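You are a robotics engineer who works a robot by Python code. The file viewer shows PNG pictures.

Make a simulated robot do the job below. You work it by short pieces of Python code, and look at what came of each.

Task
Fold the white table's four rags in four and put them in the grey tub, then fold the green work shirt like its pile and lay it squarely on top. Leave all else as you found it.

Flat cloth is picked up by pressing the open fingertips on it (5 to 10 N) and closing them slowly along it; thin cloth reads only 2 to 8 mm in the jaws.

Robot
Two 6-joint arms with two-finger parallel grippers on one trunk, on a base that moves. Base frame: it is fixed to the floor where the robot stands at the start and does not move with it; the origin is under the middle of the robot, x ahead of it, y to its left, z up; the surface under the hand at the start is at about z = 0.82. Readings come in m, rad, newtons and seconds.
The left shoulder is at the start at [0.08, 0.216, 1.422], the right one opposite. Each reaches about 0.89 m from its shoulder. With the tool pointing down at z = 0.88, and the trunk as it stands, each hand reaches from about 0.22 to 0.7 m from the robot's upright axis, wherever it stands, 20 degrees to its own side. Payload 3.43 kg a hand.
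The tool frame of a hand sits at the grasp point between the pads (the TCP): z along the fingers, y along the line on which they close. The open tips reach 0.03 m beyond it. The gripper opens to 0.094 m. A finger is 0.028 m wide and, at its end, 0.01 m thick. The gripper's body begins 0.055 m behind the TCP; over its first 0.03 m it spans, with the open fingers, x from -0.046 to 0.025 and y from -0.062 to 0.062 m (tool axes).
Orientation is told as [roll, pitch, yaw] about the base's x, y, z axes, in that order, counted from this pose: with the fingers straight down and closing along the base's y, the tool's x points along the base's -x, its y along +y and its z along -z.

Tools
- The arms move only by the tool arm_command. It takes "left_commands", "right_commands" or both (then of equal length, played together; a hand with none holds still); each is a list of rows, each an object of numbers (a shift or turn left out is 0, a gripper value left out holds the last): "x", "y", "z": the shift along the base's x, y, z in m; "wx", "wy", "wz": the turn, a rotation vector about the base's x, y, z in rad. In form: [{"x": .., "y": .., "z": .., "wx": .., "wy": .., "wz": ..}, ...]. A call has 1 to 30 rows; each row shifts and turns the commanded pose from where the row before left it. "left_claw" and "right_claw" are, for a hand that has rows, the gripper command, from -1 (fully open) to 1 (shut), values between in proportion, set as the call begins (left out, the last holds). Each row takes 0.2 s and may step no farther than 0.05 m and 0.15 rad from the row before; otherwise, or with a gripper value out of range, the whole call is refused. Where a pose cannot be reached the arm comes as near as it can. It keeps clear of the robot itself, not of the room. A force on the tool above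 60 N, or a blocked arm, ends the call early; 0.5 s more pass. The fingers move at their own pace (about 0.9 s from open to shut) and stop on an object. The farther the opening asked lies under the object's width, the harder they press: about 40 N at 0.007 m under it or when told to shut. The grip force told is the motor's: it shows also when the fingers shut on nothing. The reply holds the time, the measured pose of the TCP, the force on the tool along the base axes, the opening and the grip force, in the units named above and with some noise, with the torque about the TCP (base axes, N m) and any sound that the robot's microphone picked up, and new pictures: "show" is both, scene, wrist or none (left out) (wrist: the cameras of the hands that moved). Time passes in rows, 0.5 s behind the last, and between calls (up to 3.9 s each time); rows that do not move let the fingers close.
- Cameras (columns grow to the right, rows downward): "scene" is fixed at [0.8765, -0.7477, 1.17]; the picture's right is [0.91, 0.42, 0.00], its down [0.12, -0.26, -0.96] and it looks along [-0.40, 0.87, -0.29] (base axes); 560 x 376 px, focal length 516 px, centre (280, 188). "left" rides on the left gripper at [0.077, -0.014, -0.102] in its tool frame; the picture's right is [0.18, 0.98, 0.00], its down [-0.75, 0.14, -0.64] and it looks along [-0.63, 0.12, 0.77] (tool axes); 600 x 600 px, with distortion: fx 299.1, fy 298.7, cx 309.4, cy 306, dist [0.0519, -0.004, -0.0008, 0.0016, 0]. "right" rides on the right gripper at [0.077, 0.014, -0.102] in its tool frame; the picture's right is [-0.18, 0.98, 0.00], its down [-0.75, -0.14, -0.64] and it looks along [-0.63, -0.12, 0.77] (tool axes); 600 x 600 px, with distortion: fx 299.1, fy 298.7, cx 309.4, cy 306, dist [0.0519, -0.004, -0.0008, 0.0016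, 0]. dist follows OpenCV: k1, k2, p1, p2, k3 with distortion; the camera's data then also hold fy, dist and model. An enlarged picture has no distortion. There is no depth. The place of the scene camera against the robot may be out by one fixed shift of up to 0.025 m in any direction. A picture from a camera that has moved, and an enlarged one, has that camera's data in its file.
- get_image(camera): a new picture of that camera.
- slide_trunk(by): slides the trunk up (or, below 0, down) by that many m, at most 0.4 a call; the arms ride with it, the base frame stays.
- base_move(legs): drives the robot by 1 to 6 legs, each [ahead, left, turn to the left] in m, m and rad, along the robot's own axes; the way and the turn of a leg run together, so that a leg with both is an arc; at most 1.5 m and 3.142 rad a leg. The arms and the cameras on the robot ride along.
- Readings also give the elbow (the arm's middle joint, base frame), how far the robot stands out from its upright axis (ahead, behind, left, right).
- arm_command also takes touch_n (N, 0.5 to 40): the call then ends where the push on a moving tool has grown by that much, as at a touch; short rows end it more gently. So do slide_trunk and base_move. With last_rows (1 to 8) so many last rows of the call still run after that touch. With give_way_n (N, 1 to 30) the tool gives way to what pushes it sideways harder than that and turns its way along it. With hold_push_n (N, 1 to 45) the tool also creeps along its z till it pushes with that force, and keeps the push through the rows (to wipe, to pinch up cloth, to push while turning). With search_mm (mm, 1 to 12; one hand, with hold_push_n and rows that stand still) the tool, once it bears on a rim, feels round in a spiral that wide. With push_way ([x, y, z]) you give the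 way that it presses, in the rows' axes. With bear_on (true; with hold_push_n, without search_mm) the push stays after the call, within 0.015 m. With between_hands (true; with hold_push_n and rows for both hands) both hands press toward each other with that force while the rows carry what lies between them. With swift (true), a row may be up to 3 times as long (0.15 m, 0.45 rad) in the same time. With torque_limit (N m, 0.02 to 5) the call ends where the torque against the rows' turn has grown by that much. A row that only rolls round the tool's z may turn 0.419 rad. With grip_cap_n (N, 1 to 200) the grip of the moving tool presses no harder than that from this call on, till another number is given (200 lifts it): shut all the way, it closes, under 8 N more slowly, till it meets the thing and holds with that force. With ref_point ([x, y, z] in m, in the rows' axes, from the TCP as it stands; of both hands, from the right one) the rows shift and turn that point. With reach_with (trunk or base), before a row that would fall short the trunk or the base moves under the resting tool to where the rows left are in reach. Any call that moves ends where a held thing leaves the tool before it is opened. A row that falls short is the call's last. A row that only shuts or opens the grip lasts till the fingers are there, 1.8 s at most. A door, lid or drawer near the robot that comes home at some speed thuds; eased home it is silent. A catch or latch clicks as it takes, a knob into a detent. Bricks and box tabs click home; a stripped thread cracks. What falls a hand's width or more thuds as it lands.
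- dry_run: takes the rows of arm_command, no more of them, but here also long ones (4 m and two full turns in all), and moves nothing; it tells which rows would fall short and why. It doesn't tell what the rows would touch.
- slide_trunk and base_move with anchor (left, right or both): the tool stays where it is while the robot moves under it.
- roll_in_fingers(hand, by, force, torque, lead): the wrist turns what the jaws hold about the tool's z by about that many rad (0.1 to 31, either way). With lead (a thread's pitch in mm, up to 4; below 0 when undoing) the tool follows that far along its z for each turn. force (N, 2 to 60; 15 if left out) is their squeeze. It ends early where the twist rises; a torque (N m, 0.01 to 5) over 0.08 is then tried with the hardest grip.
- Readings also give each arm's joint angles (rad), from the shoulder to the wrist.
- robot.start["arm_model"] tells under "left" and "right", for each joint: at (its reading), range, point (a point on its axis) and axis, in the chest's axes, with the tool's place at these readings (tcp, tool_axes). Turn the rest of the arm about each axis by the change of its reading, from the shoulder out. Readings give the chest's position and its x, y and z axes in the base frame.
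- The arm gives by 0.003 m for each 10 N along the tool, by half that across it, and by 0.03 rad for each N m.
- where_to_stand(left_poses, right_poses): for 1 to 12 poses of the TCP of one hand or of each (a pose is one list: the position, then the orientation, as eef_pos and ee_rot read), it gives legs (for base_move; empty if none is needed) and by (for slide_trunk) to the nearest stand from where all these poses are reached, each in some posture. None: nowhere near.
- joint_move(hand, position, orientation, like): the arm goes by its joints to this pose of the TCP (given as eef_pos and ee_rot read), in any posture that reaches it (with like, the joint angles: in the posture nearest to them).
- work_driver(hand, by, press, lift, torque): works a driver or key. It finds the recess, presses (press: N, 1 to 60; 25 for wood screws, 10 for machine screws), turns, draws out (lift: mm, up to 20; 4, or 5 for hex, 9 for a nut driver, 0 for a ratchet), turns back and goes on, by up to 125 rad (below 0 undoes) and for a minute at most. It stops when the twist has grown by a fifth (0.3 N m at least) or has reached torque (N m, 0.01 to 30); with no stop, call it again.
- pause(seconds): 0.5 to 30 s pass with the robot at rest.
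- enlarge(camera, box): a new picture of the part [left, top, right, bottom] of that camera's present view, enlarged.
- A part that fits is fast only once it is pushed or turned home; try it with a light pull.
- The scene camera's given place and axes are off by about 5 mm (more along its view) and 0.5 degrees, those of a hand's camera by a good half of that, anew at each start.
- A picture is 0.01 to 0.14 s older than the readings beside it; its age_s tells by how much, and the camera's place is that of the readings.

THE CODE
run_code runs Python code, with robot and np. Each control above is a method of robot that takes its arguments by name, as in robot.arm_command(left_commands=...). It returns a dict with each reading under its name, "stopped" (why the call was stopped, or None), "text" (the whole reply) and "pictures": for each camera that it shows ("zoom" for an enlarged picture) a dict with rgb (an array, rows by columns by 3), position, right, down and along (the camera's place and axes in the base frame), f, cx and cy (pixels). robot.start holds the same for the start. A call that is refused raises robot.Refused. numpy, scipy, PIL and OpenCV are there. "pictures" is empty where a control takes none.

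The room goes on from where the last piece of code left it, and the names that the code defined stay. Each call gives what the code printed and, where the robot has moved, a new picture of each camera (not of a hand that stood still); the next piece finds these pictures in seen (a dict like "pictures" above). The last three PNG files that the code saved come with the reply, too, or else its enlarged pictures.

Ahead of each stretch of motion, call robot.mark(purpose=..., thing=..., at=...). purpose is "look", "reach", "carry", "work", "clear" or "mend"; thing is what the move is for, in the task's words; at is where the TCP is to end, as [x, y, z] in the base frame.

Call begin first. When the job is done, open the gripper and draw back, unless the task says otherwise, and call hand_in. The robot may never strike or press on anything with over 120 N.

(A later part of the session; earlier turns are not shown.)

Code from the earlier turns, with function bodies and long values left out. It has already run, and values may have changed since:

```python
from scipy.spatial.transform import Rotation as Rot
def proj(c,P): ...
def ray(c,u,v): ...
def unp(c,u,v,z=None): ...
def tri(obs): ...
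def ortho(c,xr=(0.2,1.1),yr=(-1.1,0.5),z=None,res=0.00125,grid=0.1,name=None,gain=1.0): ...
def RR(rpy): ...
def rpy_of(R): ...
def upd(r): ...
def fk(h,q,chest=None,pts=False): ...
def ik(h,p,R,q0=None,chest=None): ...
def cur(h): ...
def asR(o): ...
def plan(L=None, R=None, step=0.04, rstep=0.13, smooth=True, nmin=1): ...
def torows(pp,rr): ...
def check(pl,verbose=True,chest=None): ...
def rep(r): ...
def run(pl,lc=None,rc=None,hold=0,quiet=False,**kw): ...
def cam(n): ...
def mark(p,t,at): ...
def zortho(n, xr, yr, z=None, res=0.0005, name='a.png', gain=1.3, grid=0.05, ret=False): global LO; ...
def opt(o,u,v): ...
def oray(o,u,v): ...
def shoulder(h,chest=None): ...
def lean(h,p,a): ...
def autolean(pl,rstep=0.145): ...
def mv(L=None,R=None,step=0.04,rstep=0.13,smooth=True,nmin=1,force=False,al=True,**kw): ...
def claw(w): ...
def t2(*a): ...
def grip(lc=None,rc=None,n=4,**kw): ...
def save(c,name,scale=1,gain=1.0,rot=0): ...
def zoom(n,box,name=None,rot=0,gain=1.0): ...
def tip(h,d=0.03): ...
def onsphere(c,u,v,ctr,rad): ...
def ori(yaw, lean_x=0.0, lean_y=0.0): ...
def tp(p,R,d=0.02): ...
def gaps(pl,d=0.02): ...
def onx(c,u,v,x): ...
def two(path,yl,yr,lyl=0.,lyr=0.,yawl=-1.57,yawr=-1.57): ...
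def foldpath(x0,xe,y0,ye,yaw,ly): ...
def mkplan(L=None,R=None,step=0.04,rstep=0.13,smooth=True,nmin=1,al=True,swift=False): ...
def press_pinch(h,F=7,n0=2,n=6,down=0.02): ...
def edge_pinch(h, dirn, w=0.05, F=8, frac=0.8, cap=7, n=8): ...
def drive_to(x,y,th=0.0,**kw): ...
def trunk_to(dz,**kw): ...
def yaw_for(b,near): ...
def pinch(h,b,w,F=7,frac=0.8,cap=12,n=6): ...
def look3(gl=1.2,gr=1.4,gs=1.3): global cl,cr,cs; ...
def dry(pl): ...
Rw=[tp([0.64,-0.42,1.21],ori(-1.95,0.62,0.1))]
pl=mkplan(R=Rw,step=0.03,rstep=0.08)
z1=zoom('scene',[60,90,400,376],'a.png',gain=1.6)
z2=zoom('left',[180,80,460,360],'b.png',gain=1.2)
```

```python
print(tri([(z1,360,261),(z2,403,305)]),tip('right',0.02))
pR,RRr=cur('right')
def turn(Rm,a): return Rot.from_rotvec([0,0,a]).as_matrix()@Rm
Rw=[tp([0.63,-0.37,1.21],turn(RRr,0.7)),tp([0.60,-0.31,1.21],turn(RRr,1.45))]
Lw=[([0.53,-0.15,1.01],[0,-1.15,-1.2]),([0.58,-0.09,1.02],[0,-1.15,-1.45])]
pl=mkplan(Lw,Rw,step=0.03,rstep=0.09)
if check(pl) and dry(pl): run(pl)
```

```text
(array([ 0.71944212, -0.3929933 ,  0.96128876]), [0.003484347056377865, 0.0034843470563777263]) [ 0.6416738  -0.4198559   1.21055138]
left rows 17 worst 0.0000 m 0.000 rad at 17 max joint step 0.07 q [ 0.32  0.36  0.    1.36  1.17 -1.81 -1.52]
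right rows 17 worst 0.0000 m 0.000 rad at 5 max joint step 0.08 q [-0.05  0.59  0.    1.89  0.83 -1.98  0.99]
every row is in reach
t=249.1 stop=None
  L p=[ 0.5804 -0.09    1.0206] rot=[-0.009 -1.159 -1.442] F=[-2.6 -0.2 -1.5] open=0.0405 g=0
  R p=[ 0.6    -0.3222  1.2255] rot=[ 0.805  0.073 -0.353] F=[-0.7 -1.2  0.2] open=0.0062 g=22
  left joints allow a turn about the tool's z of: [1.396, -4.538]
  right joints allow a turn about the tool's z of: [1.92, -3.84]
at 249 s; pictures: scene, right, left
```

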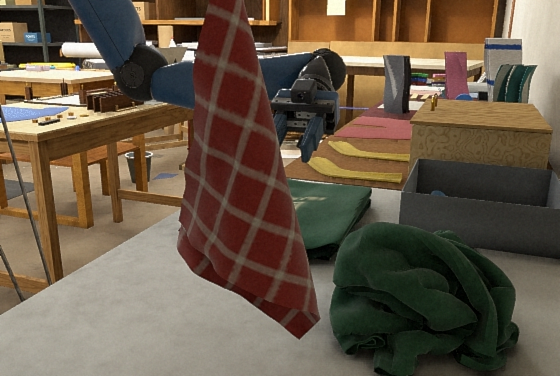

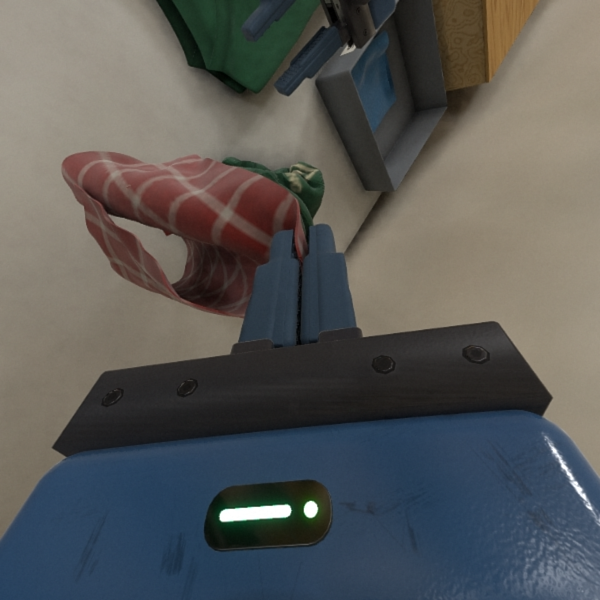

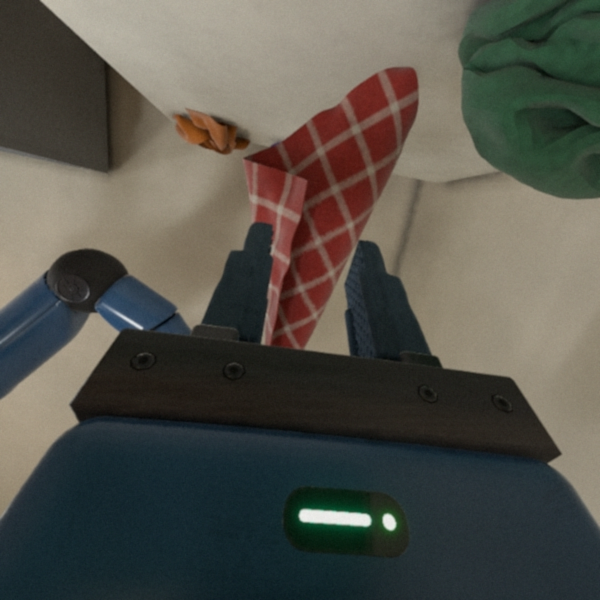

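```python
z1=zoom('scene',[100,90,400,376],'a.png',gain=1.6)
z2=zoom('left',[180,60,460,340],'b.png',gain=1.2)
z3=zoom('right',[100,50,450,400],'c.png',gain=1.3)
```

```text
at 251 s; pictures: a.png, b.png, c.png
```

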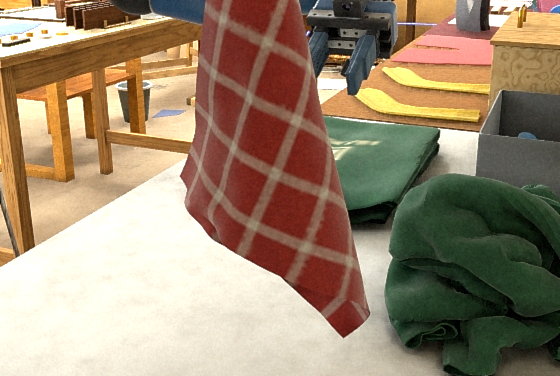

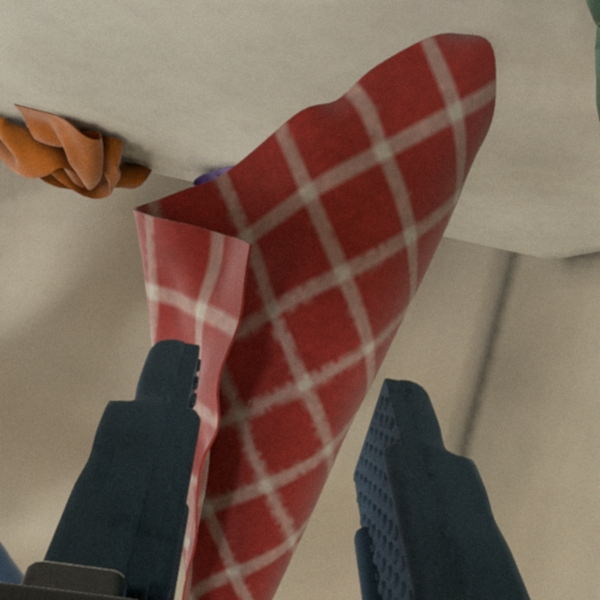

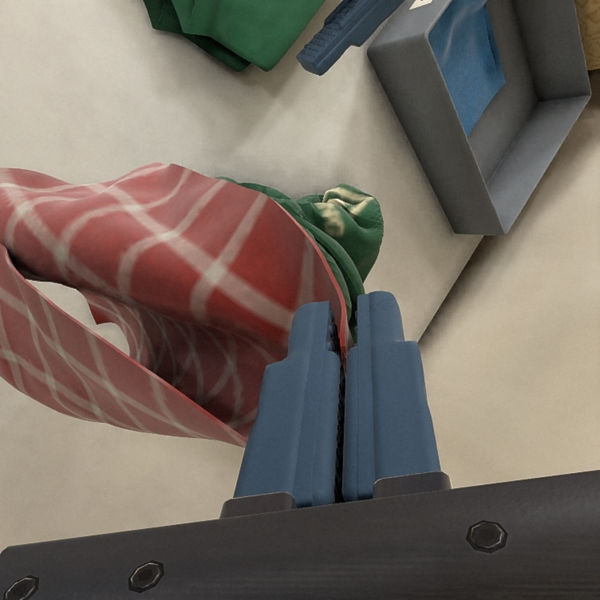

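```python
C,e=tri([(z2,250,242),(z3,168,164)]);print(C,e,np.linalg.norm(C-tip('right',0.02)))
print(tri([(z2,136,209),(z3,0,175)]))
```

```text
[ 0.59172931 -0.21022257  0.96279626] [0.008082007302283197, 0.008082007302283275] 0.2677976239891836
(array([ 0.54610494, -0.28417731,  0.94865531]), [0.0031561323351536066, 0.0031561323351535536])
at 251 s; pictures: none, as the robot has not moved
```

```python
for t in (0.21,0.22,0.23,0.24,0.25,0.26):
    p=z2['position']+ray(z2,250,242)*t;print(t,p.round(3),proj(z3,p).round(),round(np.linalg.norm(p-tip('right',0.02)),3))
zp=z2
oH=[0,-1.3,-1.7];RH=RR(oH);G=np.array([0.585,-0.215,0.975])-RH[:,2]*0.075
pl=mkplan(L=[(G,oH)],step=0.025,rstep=0.08)
mark('reach','red rag',[0.585,-0.21,0.975])
if check(pl) and dry(pl): run(pl)
z2=zoom('left',[200,110,420,330],'b.png',gain=1.3)
z3=zoom('right',[40,40,300,300],'c.png',gain=1.3)
```

```text
0.21 [ 0.579 -0.177  0.965] [179.  98.] 0.281
0.22 [ 0.581 -0.186  0.964] [169. 111.] 0.278
0.23 [ 0.582 -0.196  0.962] [159. 124.] 0.274
0.24 [ 0.583 -0.206  0.961] [150. 137.] 0.271
0.25 [ 0.585 -0.216  0.96 ] [140. 150.] 0.269
0.26 [ 0.586 -0.226  0.959] [130. 163.] 0.267
left rows 4 worst 0.0000 m 0.000 rad at 1 max joint step 0.15 q [ 0.2   0.55  0.    0.88  1.24 -1.85 -1.81]
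every row is in reach
t=252.4 stop=None
  L p=[ 0.5944 -0.1436  0.9943] rot=[ 0.005 -1.297 -1.704] F=[-1.6 -1.1 -2.6] open=0.0405 g=0
  R p=[ 0.5997 -0.3222  1.2263] rot=[ 0.805  0.073 -0.354] F=[-0.5 -1.2 -1.2] open=0.0062 g=22
  left joints allow a turn about the tool's z of: [1.047, -4.712]
at 253 s; pictures: scene, left, b.png, c.png
```

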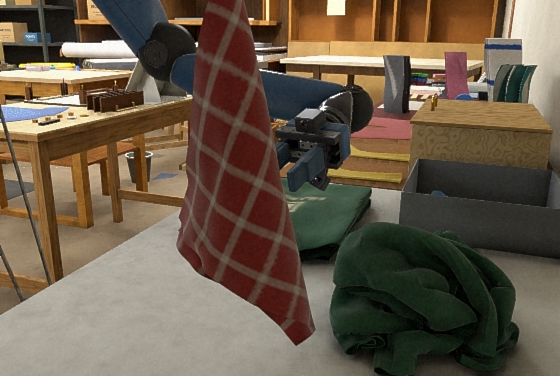

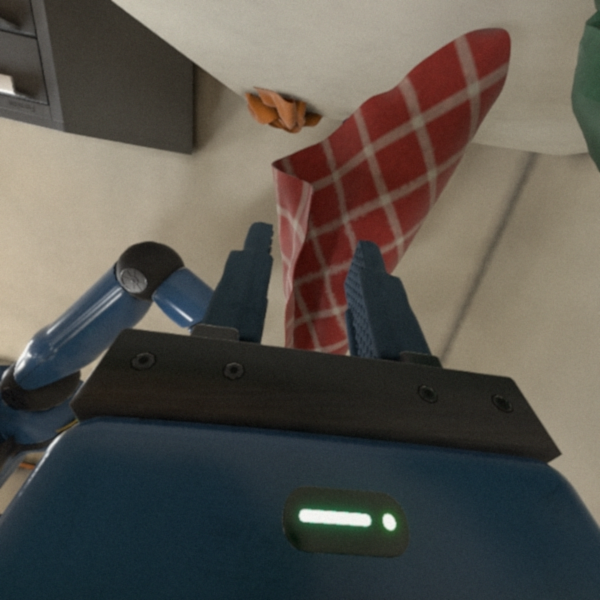

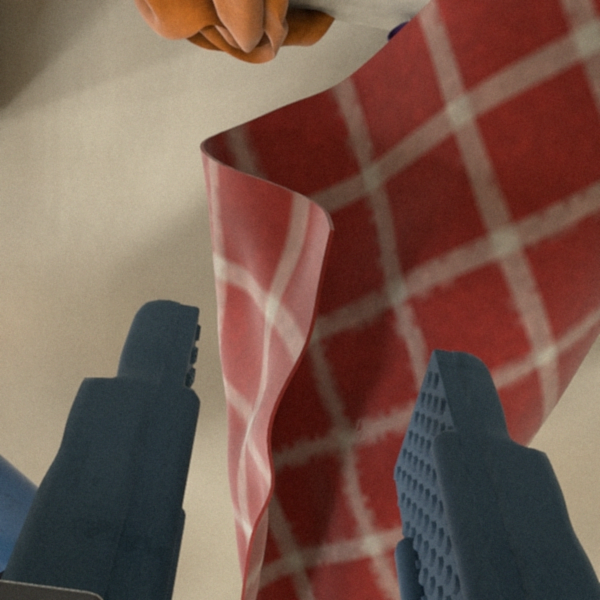

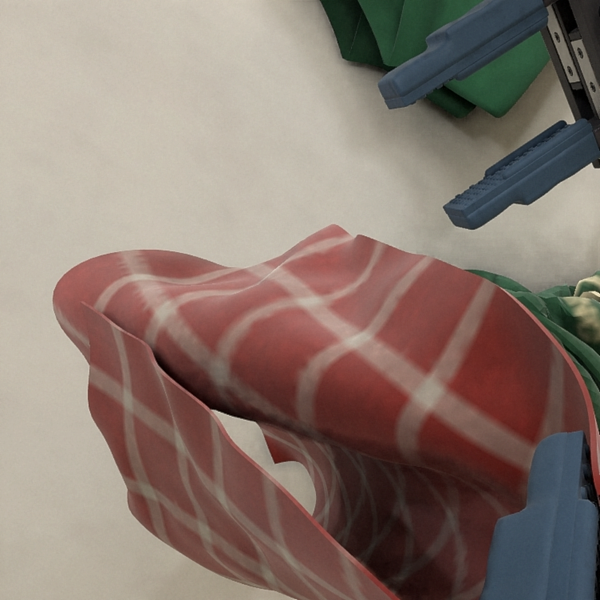

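```python
C,e=tri([(z2,333,229),(z3,336,224)]);print(C,e,np.linalg.norm(C-tip('right',0.02)))
if e[0]<0.004:
    oH=[0,-1.35,-1.75];RH=RR(oH);G=C+[-0.003,0,0.014]+RH[:,2]*(0.026-0.03)
    pl=mkplan(L=[(G-RH[:,2]*0.045,oH),(G,oH)],step=0.022,rstep=0.08)
    if check(pl) and dry(pl):
        run(pl)
        z2=zoom('left',[200,130,420,350],'b.png',gain=1.3)
        z3=zoom('right',[80,60,300,280],'c.png',gain=1.3)
```

```text
[ 0.58972268 -0.21040396  0.95719692] [0.0012930215086090205, 0.0012930215086089053] 0.27377431178895467
left rows 4 worst 0.0000 m 0.000 rad at 4 max joint step 0.16 q [ 0.09  0.57  0.    0.73  1.28 -1.76 -1.9 ]
every row is in reach
t=258.0 stop=None
  L p=[ 0.5877 -0.2074  0.9726] rot=[ 0.016 -1.347 -1.765] F=[-0.2  1.  -5.4] open=0.0405 g=0
  R p=[ 0.6001 -0.3227  1.2261] rot=[ 0.805  0.073 -0.354] F=[-0.3 -1.9 -1.2] open=0.0062 g=22
  left joints allow a turn about the tool's z of: [1.047, -4.887]
at 258 s; pictures: scene, left, b.png, c.png
```

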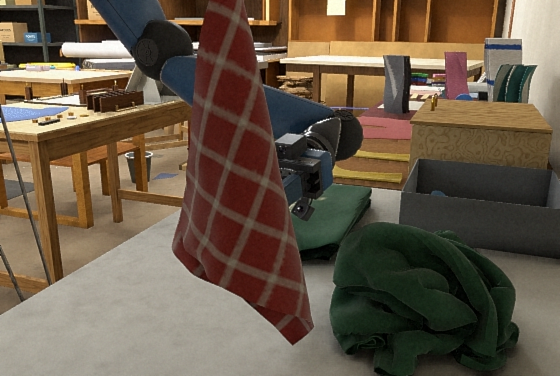

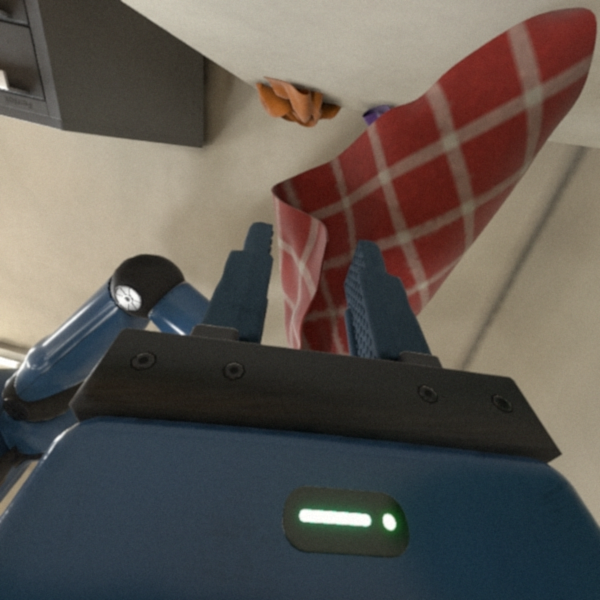

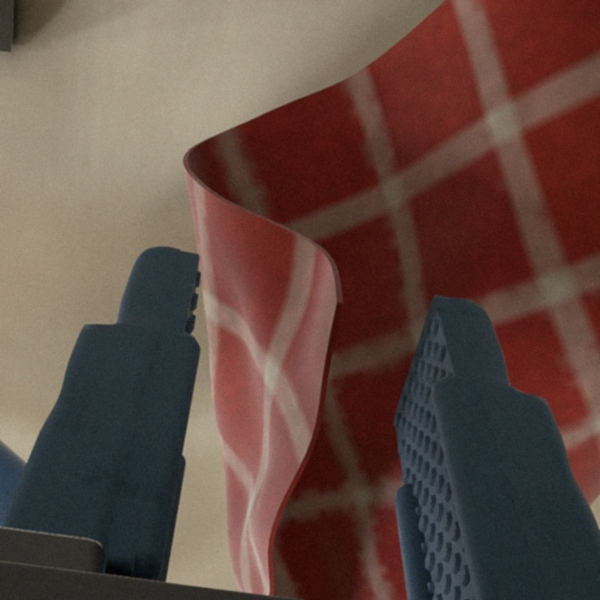

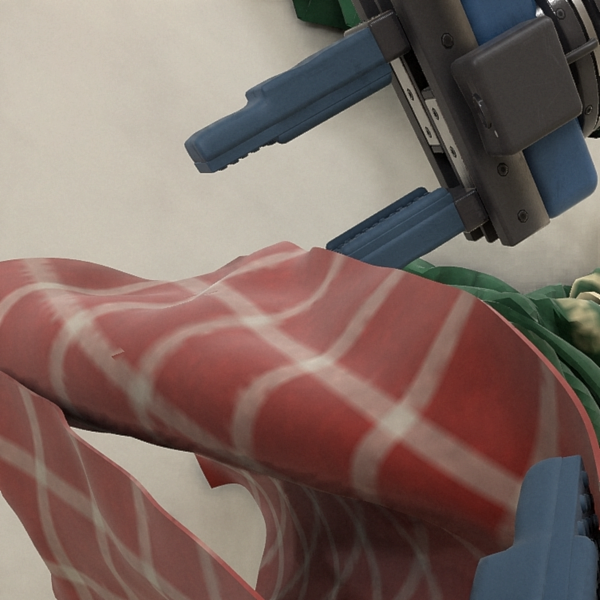

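```python
C,e=tri([(z2,342,302),(z3,288,242)]);pL,RL=cur('left');loc=RL.T@(C-pL);print(C,e,loc)
want=np.array([0.014,0.0,0.005])
if np.linalg.norm(loc-want)>0.006 and e[0]<0.004:
    mv(L=[(pL+RL@(loc-want),None)],step=0.015)
grip(lc=1,n=5,grip_cap_n=20)
z2=zoom('left',[200,130,420,350],'b.png',gain=1.3)
print(np.linalg.norm(tip('left',0.017)-tip('right',0.017)))
```

```text
[ 0.5929478  -0.21670626  0.95080012] [0.0027384003134575006, 0.0027384003134575067] [0.01945446 0.00674017 0.0128637 ]
t=260.2 stop=None
  L p=[ 0.5928 -0.2136  0.9655] rot=[ 0.016 -1.347 -1.763] F=[-0.7 -0.5 -2.6] open=0.0405 g=0
  R p=[ 0.6002 -0.3224  1.2261] rot=[ 0.805  0.073 -0.354] F=[-0.1 -1.6 -0.8] open=0.0062 g=22
  left joints allow a turn about the tool's z of: [1.047, -4.887]
t=263.1 stop=None
  L p=[ 0.5932 -0.2144  0.965 ] rot=[ 0.002 -1.349 -1.751] F=[-0.1 -1.6 -4.3] open=0.0020 g=20
  R p=[ 0.6001 -0.3224  1.2261] rot=[ 0.805  0.073 -0.354] F=[ 0.  -1.6 -0.8] open=0.0062 g=22
  left joints allow a turn about the tool's z of: [1.047, -4.887]
0.26572897847980304
at 263 s; pictures: scene, left, b.png
```

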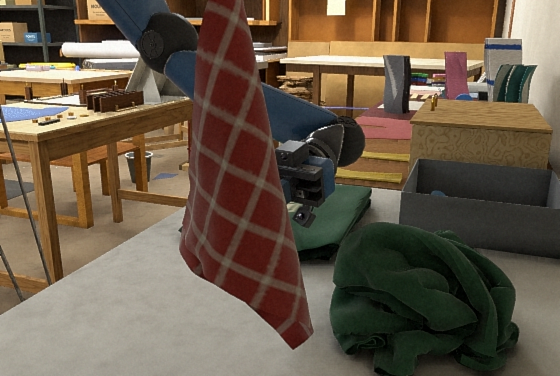

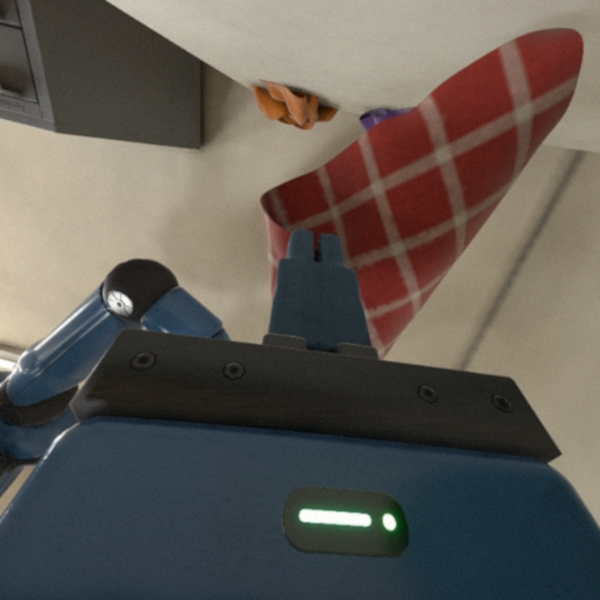

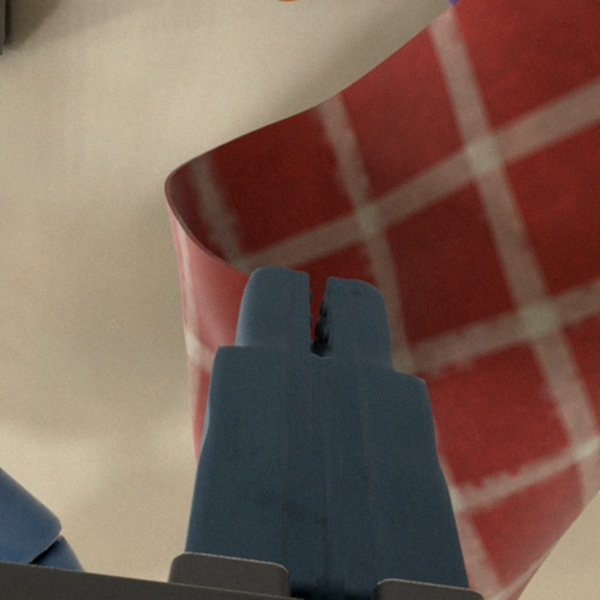

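```python
z3=zoom('right',[130,100,240,210],'c.png',gain=1.3)
z2=zoom('left',[270,200,360,290],'b.png',gain=1.8)
```

```text
at 264 s; pictures: c.png, b.png
```

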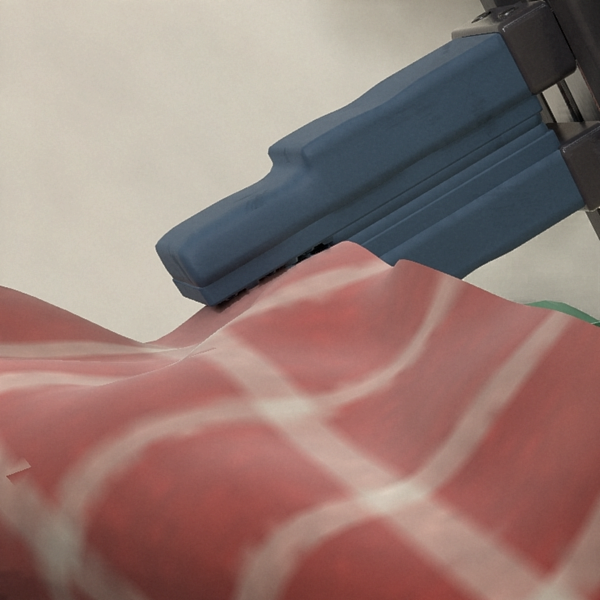

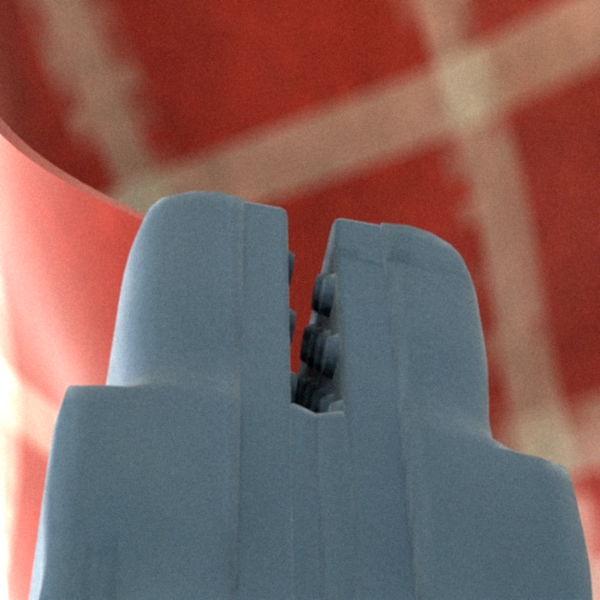

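```python
mark('mend','red rag',[0.588,-0.24,0.965])
grip(lc=claw(0.045),n=2)
z2=zoom('left',[200,130,420,350],'b.png',gain=1.3)
```

```text
t=265.2 stop=None
  L p=[ 0.5929 -0.2137  0.9656] rot=[-0.002 -1.349 -1.745] F=[-1.3  0.  -5.3] open=0.0447 g=0
  R p=[ 0.6001 -0.3224  1.2261] rot=[ 0.805  0.073 -0.354] F=[ 0.  -1.6 -0.9] open=0.0062 g=22
  left joints allow a turn about the tool's z of: [1.047, -4.887]
at 265 s; pictures: scene, left, b.png
```

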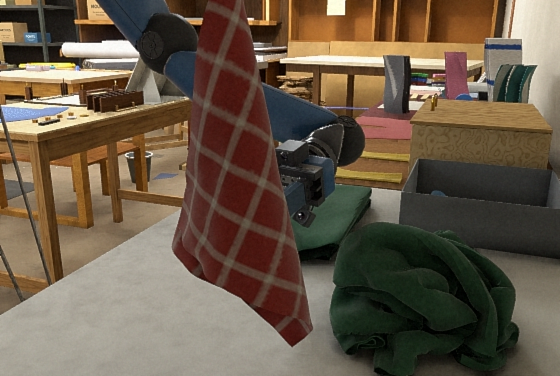

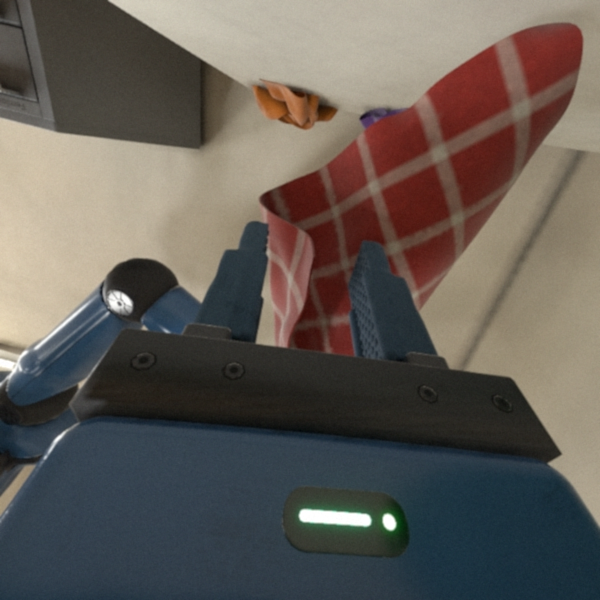

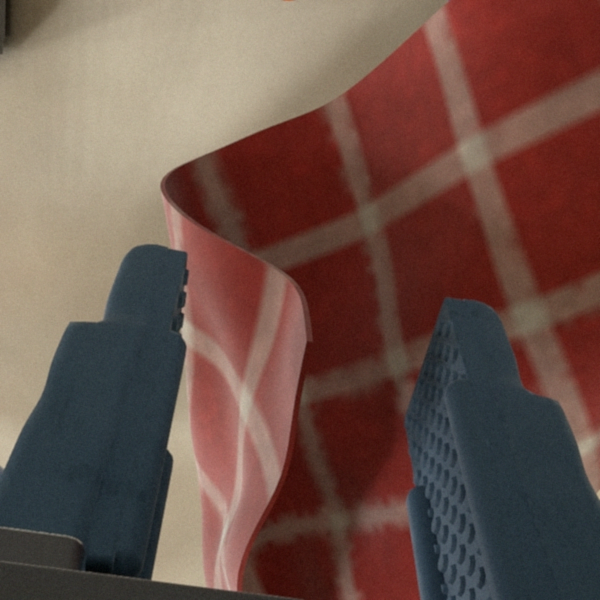

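```python
pL,RL=cur('left')
for nm,a,b_ in [('corner',(zp,250,242),(z2,309,340)),('cross',(zp,200,310),(z2,245,405)),('bend',(zp,136,209),(z2,161,182))]:
    C,e=tri([a,b_]);print(nm,C.round(4),np.round(e,4),(RL.T@(C-pL)).round(4),np.linalg.norm(C-tip('right',0.02)).round(3))
for t in (0.13,0.14,0.15,0.16,0.17,0.18):
    p=z2['position']+ray(z2,309,340)*t;print(t,p.round(3),(RL.T@(p-pL)).round(3),round(np.linalg.norm(p-tip('right',0.02)),3))
```

```text
corner [ 0.5893 -0.2451  0.9567] [0.0007 0.0007] [0.0017 0.002  0.0328] 0.264
cross [ 0.5757 -0.2758  0.985 ] [0.0005 0.0005] [-0.033  -0.0061  0.0584] 0.231
bend [ 0.5422 -0.3081  0.945 ] [0.0002 0.0002] [-0.0023 -0.0334  0.1038] 0.274
0.13 [ 0.592 -0.222  0.95 ] [0.014 0.    0.011] 0.277
0.14 [ 0.591 -0.231  0.953] [0.009 0.001 0.02 ] 0.271
0.15 [ 0.59  -0.241  0.956] [0.004 0.002 0.029] 0.266
0.16 [ 0.59  -0.25   0.959] [-0.001  0.003  0.037] 0.261
0.17 [ 0.589 -0.26   0.962] [-0.006  0.004  0.046] 0.256
0.18 [ 0.588 -0.269  0.965] [-0.011  0.005  0.055] 0.251
at 265 s; pictures: none, as the robot has not moved
```

```python
loc=np.array([0.0017,-0.001,0.0328]);want=np.array([0.011,0.0,0.003])
mv(L=[(pL+RL@(loc-want),None)],step=0.015)
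z2=zoom('left',[200,150,420,370],'a.png',gain=1.3)
grip(lc=1,n=5,grip_cap_n=20)
z2=zoom('left',[240,190,400,350],'b.png',gain=1.5)
print(np.linalg.norm(tip('left',0.017)-tip('right',0.017)))
```

```text
t=267.8 stop=None
  L p=[ 0.5864 -0.245   0.9678] rot=[-0.003 -1.347 -1.744] F=[-2.4 -0.4 -3.3] open=0.0447 g=0
  R p=[ 0.6001 -0.3225  1.2261] rot=[ 0.805  0.073 -0.354] F=[ 0.1 -1.6 -1. ] open=0.0062 g=21
  left joints allow a turn about the tool's z of: [1.047, -4.887]
t=271.1 stop=None
  L p=[ 0.5863 -0.245   0.9678] rot=[ 0.014 -1.344 -1.761] F=[-2.5 -0.1 -3.5] open=0.0064 g=37
  R p=[ 0.6001 -0.3224  1.2261] rot=[ 0.805  0.073 -0.354] F=[ 0.1 -1.7 -0.9] open=0.0062 g=21
  left joints allow a turn about the tool's z of: [1.047, -4.887]
0.25597152160055847
at 271 s; pictures: scene, left, a.png, b.png
```

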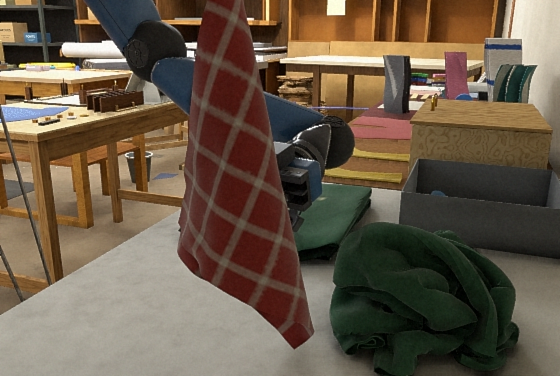

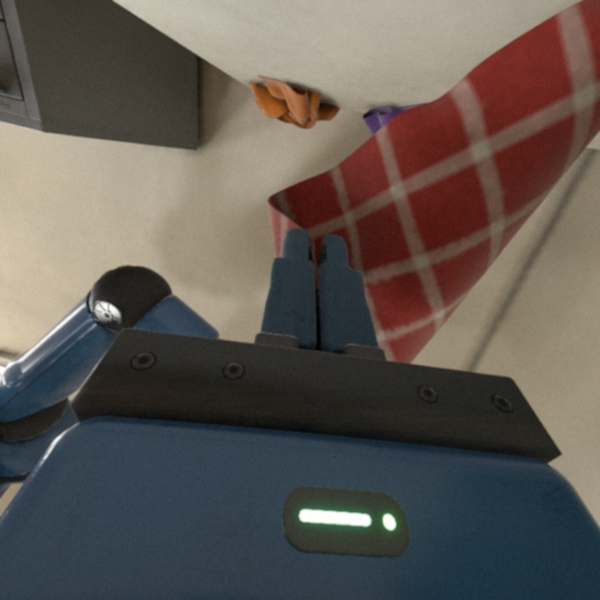

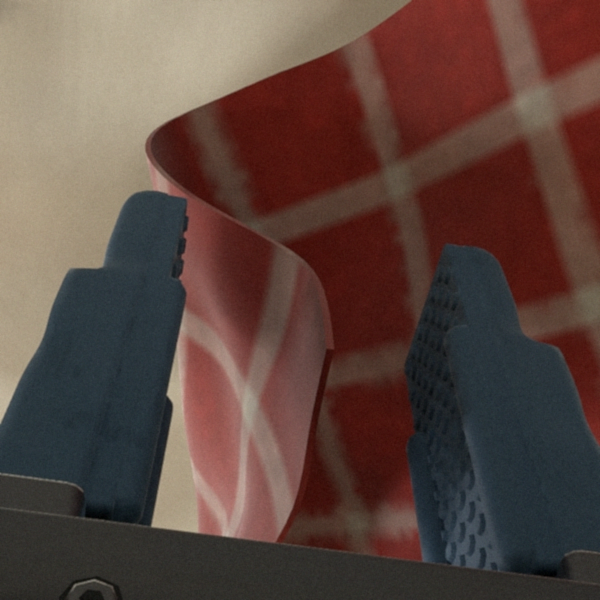

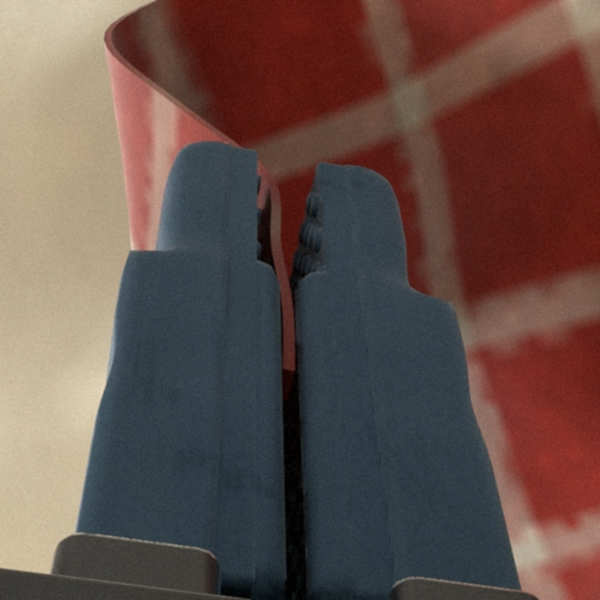

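```python
Lw=[tp([0.59,-0.25,1.03],ori(-1.65,0.1,-0.7)),tp([0.60,-0.265,1.135],ori(-1.57,0.5,0.1))]
Rw=[tp([0.60,-0.43,1.19],ori(-1.1,0.3,0.85)),tp([0.60,-0.518,1.135],ori(-1.57,0.15,1.1))]
pl=mkplan(Lw,Rw,step=0.03);ok=check(pl);print(gaps(pl))
for x,z,ly in [(0.62,1.135,1.1),(0.5,1.0,1.1),(0.36,0.945,1.1),(0.54,0.865,1.0),(0.54,0.86,0.8)]:
    p,Rm=tp([x,-0.52,z],ori(-1.57,0.1,ly));q,e,er=ik('right',p,Rm);print(x,z,round(e,3),round(er,3),q.round(2))
if ok and dry(pl):
    mark('work','red rag',Rw[-1][0]);run(pl)
```

```text
left rows 13 worst 0.0000 m 0.000 rad at 6 max joint step 0.25 q [-0.54  0.51  0.    1.88 -0.36 -1.97 -1.25]
right rows 13 worst 0.0000 m 0.000 rad at 2 max joint step 0.09 q [ 0.47  0.52  0.    1.52  1.25 -1.99  1.63]
[0.254 0.247 0.243 0.241 0.24  0.24  0.241 0.242 0.244 0.245 0.247 0.249
 0.251 0.253]
0.62 1.135 0.003 0.032 [ 0.44  0.61  0.    1.35  1.23 -2.01  1.71]
0.5 1.0 0.007 0.051 [ 0.55  0.22  0.    1.53  1.14 -2.01  1.44]
0.36 0.945 0.028 0.163 [ 0.74 -0.15  0.    1.78  1.04 -2.01  1.21]
0.54 0.865 0.0 0.0 [ 0.49  0.4   0.    0.92  0.92 -1.74  1.04]
0.54 0.86 0.0 0.0 [ 0.44  0.31  0.    1.14  0.77 -1.71  1.15]
every row is in reach
t=275.5 stop=None
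  L p=[ 0.5908 -0.267   1.1525] rot=[ 0.492  0.094 -1.548] F=[0.5 1.7 0.2] open=0.0064 g=36
  R p=[ 0.5979 -0.5362  1.1442] rot=[ 0.499  1.049 -1.202] F=[-1.7 -1.  -0.9] open=0.0062 g=21
  left joints allow a turn about the tool's z of: [1.745, -4.189]
  right joints allow a turn about the tool's z of: [1.222, -4.538]
at 276 s; pictures: scene, right, left
```

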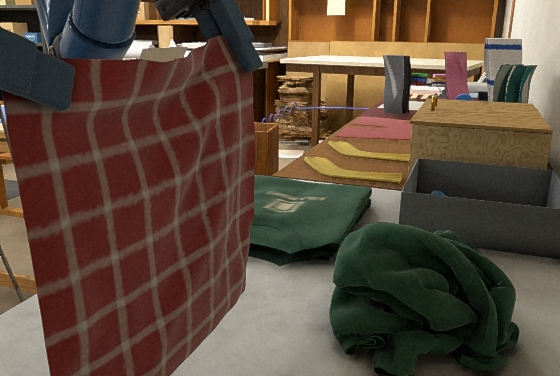

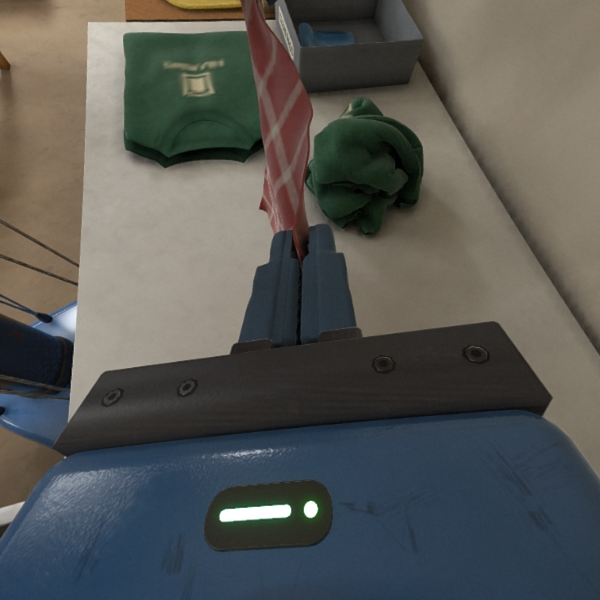

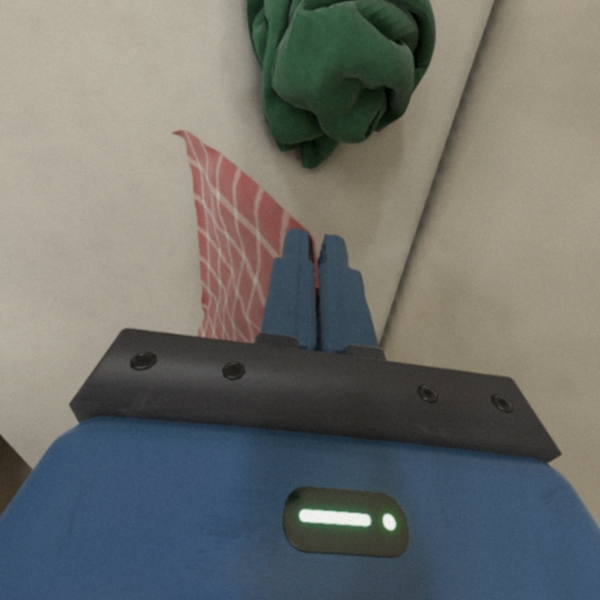

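```python
path=[(0.64,1.125,0.4),(0.61,1.08,0.4),(0.52,1.0,0.3),(0.42,0.955,0.2),(0.36,0.945,0.2)]
Lw=[tp([x,-0.268,z],ori(-1.57,a,0.1)) for x,z,a in path];Rw=[tp([x,-0.528,z],ori(-1.57,a*0.6,0.9)) for x,z,a in path]
pl=mkplan(Lw,Rw,step=0.028);ok=check(pl);print(gaps(pl))
if ok and dry(pl):
    mark('work','red rag',Rw[-1][0]);run(pl)
    OL=zortho('left',(0.32,0.65),(-0.52,-0.2),name='a.png',gain=1.1)
    OR=zortho('right',(0.32,0.65),(-0.62,-0.22),name='b.png')
    OS=zortho('scene',(0.32,0.65),(-0.52,-0.2),name='c.png')
```

```text
left rows 14 worst 0.0000 m 0.000 rad at 14 max joint step 0.17 q [-0.83 -0.06  0.    2.09 -0.23 -1.95 -0.84]
right rows 14 worst 0.0000 m 0.000 rad at 13 max joint step 0.15 q [ 0.84 -0.22  0.    1.97  0.95 -1.99  0.84]
[0.253 0.258 0.26  0.26  0.26  0.26  0.26  0.26  0.26  0.26  0.26  0.26
 0.261 0.261 0.261]
every row is in reach
t=282.9 stop=None
  L p=[ 0.3559 -0.2697  0.9644] rot=[ 0.208  0.094 -1.559] F=[0.5 1.2 1.1] open=0.0064 g=36
  R p=[ 0.3583 -0.5433  0.9567] rot=[ 0.677  0.712 -1.117] F=[-1.3 -0.2 -0.7] open=0.0062 g=22
  left joints allow a turn about the tool's z of: [2.094, -3.84]
  right joints allow a turn about the tool's z of: [2.094, -3.84]
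at 283 s; pictures: scene, right, left, a.png, b.png, c.png
```

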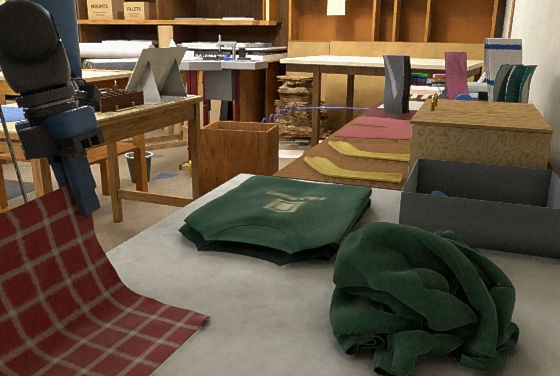

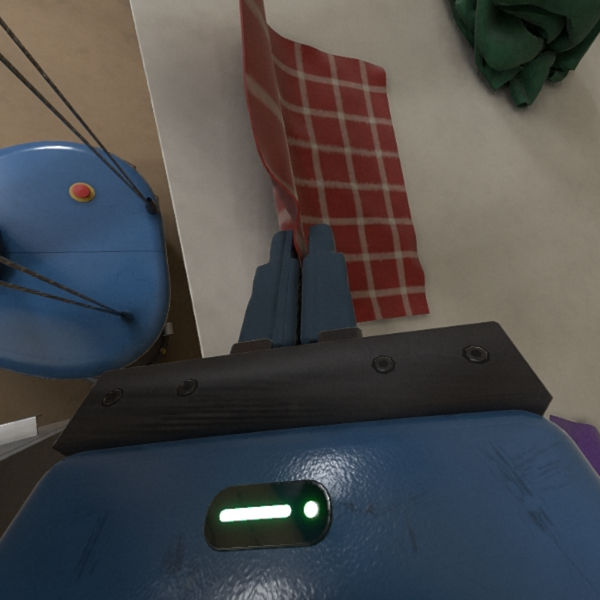

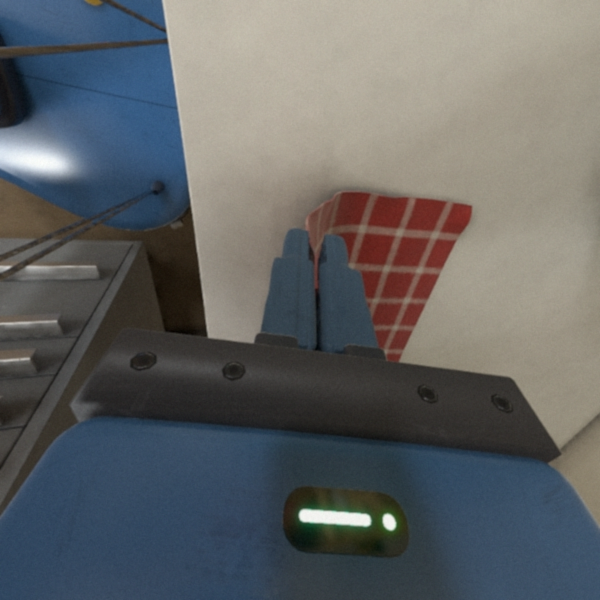

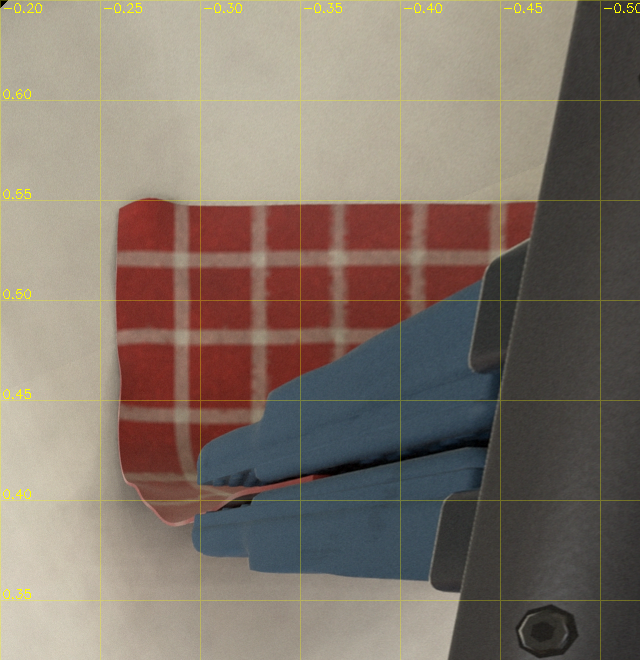

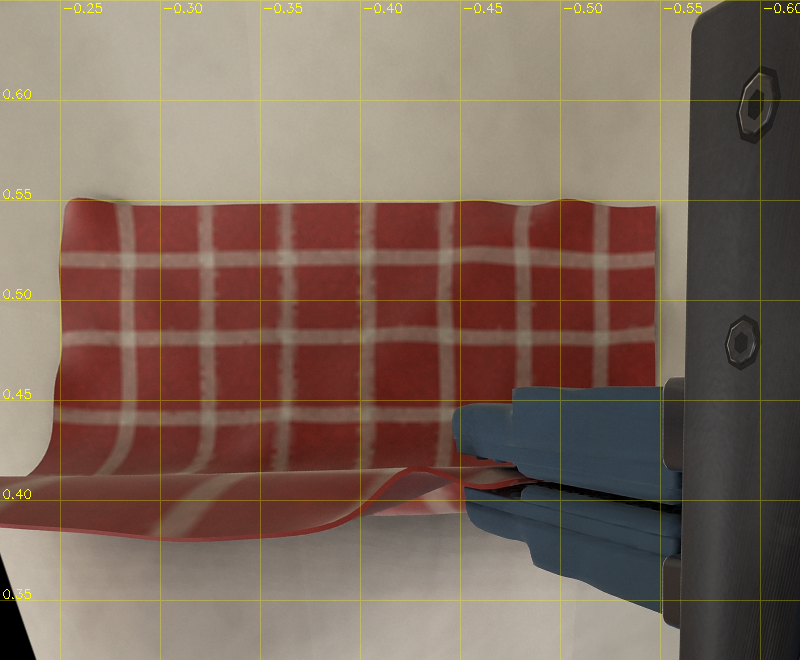

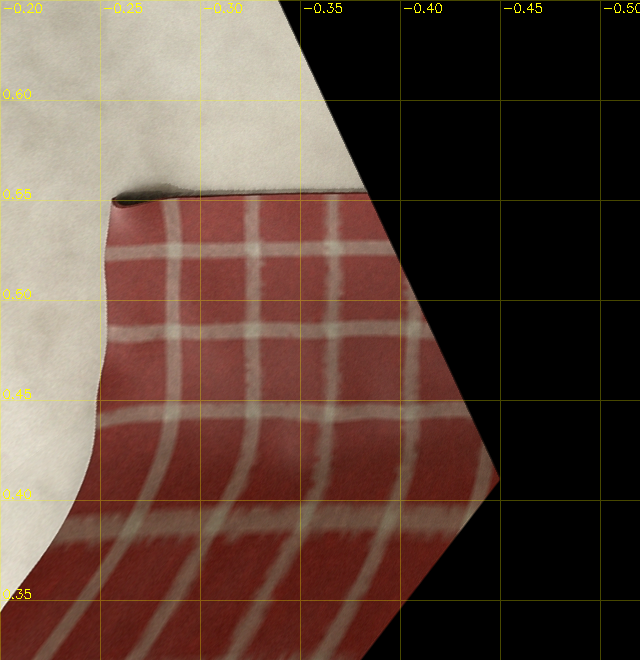

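```python
Lw=foldpath(0.36,0.519,-0.268,-0.271,-1.57,0.1)
Rw=[tp([0.415,-0.529,0.94],ori(-1.57,0.15,0.85)),tp([0.48,-0.53,0.90],ori(-1.57,0.0,0.8)),tp([0.521,-0.531,0.853],ori(-1.57,-0.15,0.7))]
pl=mkplan(Lw,Rw,step=0.025);ok=check(pl);print(gaps(pl))
if ok and dry(pl):
    mark('work','red rag',Rw[-1][0]);run(pl)
    mark('clear','red rag',[0.50,-0.52,0.93])
    grip(lc=claw(0.035),rc=claw(0.035),n=2)
    pL,_=cur('left');pR,_=cur('right');o=[0,0,0]
    mv(L=[(pL+[0.025,0,0.025],None),([0.52,-0.25,0.94],[0,0,-1.1]),([0.47,-0.24,0.95],o)],
       R=[(pR+[0.022,-0.015,0.025],None),([0.53,-0.56,0.935],ori(-1.1,0,0.35)),([0.47,-0.53,0.94],o)],rstep=0.14)
    OL=zortho('left',(0.36,0.62),(-0.46,-0.16),name='a.png',gain=1.1)
    OR=zortho('right',(0.36,0.62),(-0.64,-0.34),name='b.png')
```

```text
left rows 9 worst 0.0000 m 0.000 rad at 6 max joint step 0.26 q [-0.46  0.57  0.    0.88  0.04 -1.76 -1.12]
right rows 9 worst 0.0000 m 0.000 rad at 3 max joint step 0.16 q [ 0.4   0.4   0.    1.03  0.59 -1.84  1.22]
[0.261 0.261 0.26  0.26  0.26  0.26  0.26  0.26  0.26  0.26 ]
every row is in reach
t=285.6 stop=None
  L p=[ 0.5243 -0.2731  0.8665] rot=[-0.3    0.101 -1.586] F=[-0.7  0.3  2.9] open=0.0063 g=37
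  R p=[ 0.5233 -0.5435  0.8682] rot=[-0.173  0.693 -1.627] F=[-0.6 -1.1  0.3] open=0.0062 g=21
  left joints allow a turn about the tool's z of: [1.745, -4.014]
  right joints allow a turn about the tool's z of: [1.745, -4.189]
t=286.6 stop=None
  L p=[ 0.5245 -0.2732  0.8661] rot=[-0.3    0.101 -1.586] F=[-1.1  0.5  1.9] open=0.0353 g=0
  R p=[ 0.523  -0.5436  0.8681] rot=[-0.171  0.693 -1.627] F=[-0.4 -1.7 -0.2] open=0.0351 g=0
  left joints allow a turn about the tool's z of: [1.745, -4.014]
  right joints allow a turn about the tool's z of: [1.745, -4.189]
t=289.7 stop=None
  L p=[ 0.4697 -0.2391  0.9502] rot=[-0.005 -0.002  0.005] F=[-1.2  0.9  2.3] open=0.0353 g=0
  R p=[ 0.4692 -0.5299  0.9405] rot=[ 0.     0.005 -0.002] F=[ 0.9 -0.4 -0.2] open=0.0351 g=0
  left joints allow a turn about the tool's z of: [3.316, -2.443]
  right joints allow a turn about the tool's z of: [2.967, -2.793]
at 290 s; pictures: scene, right, left, a.png, b.png
```

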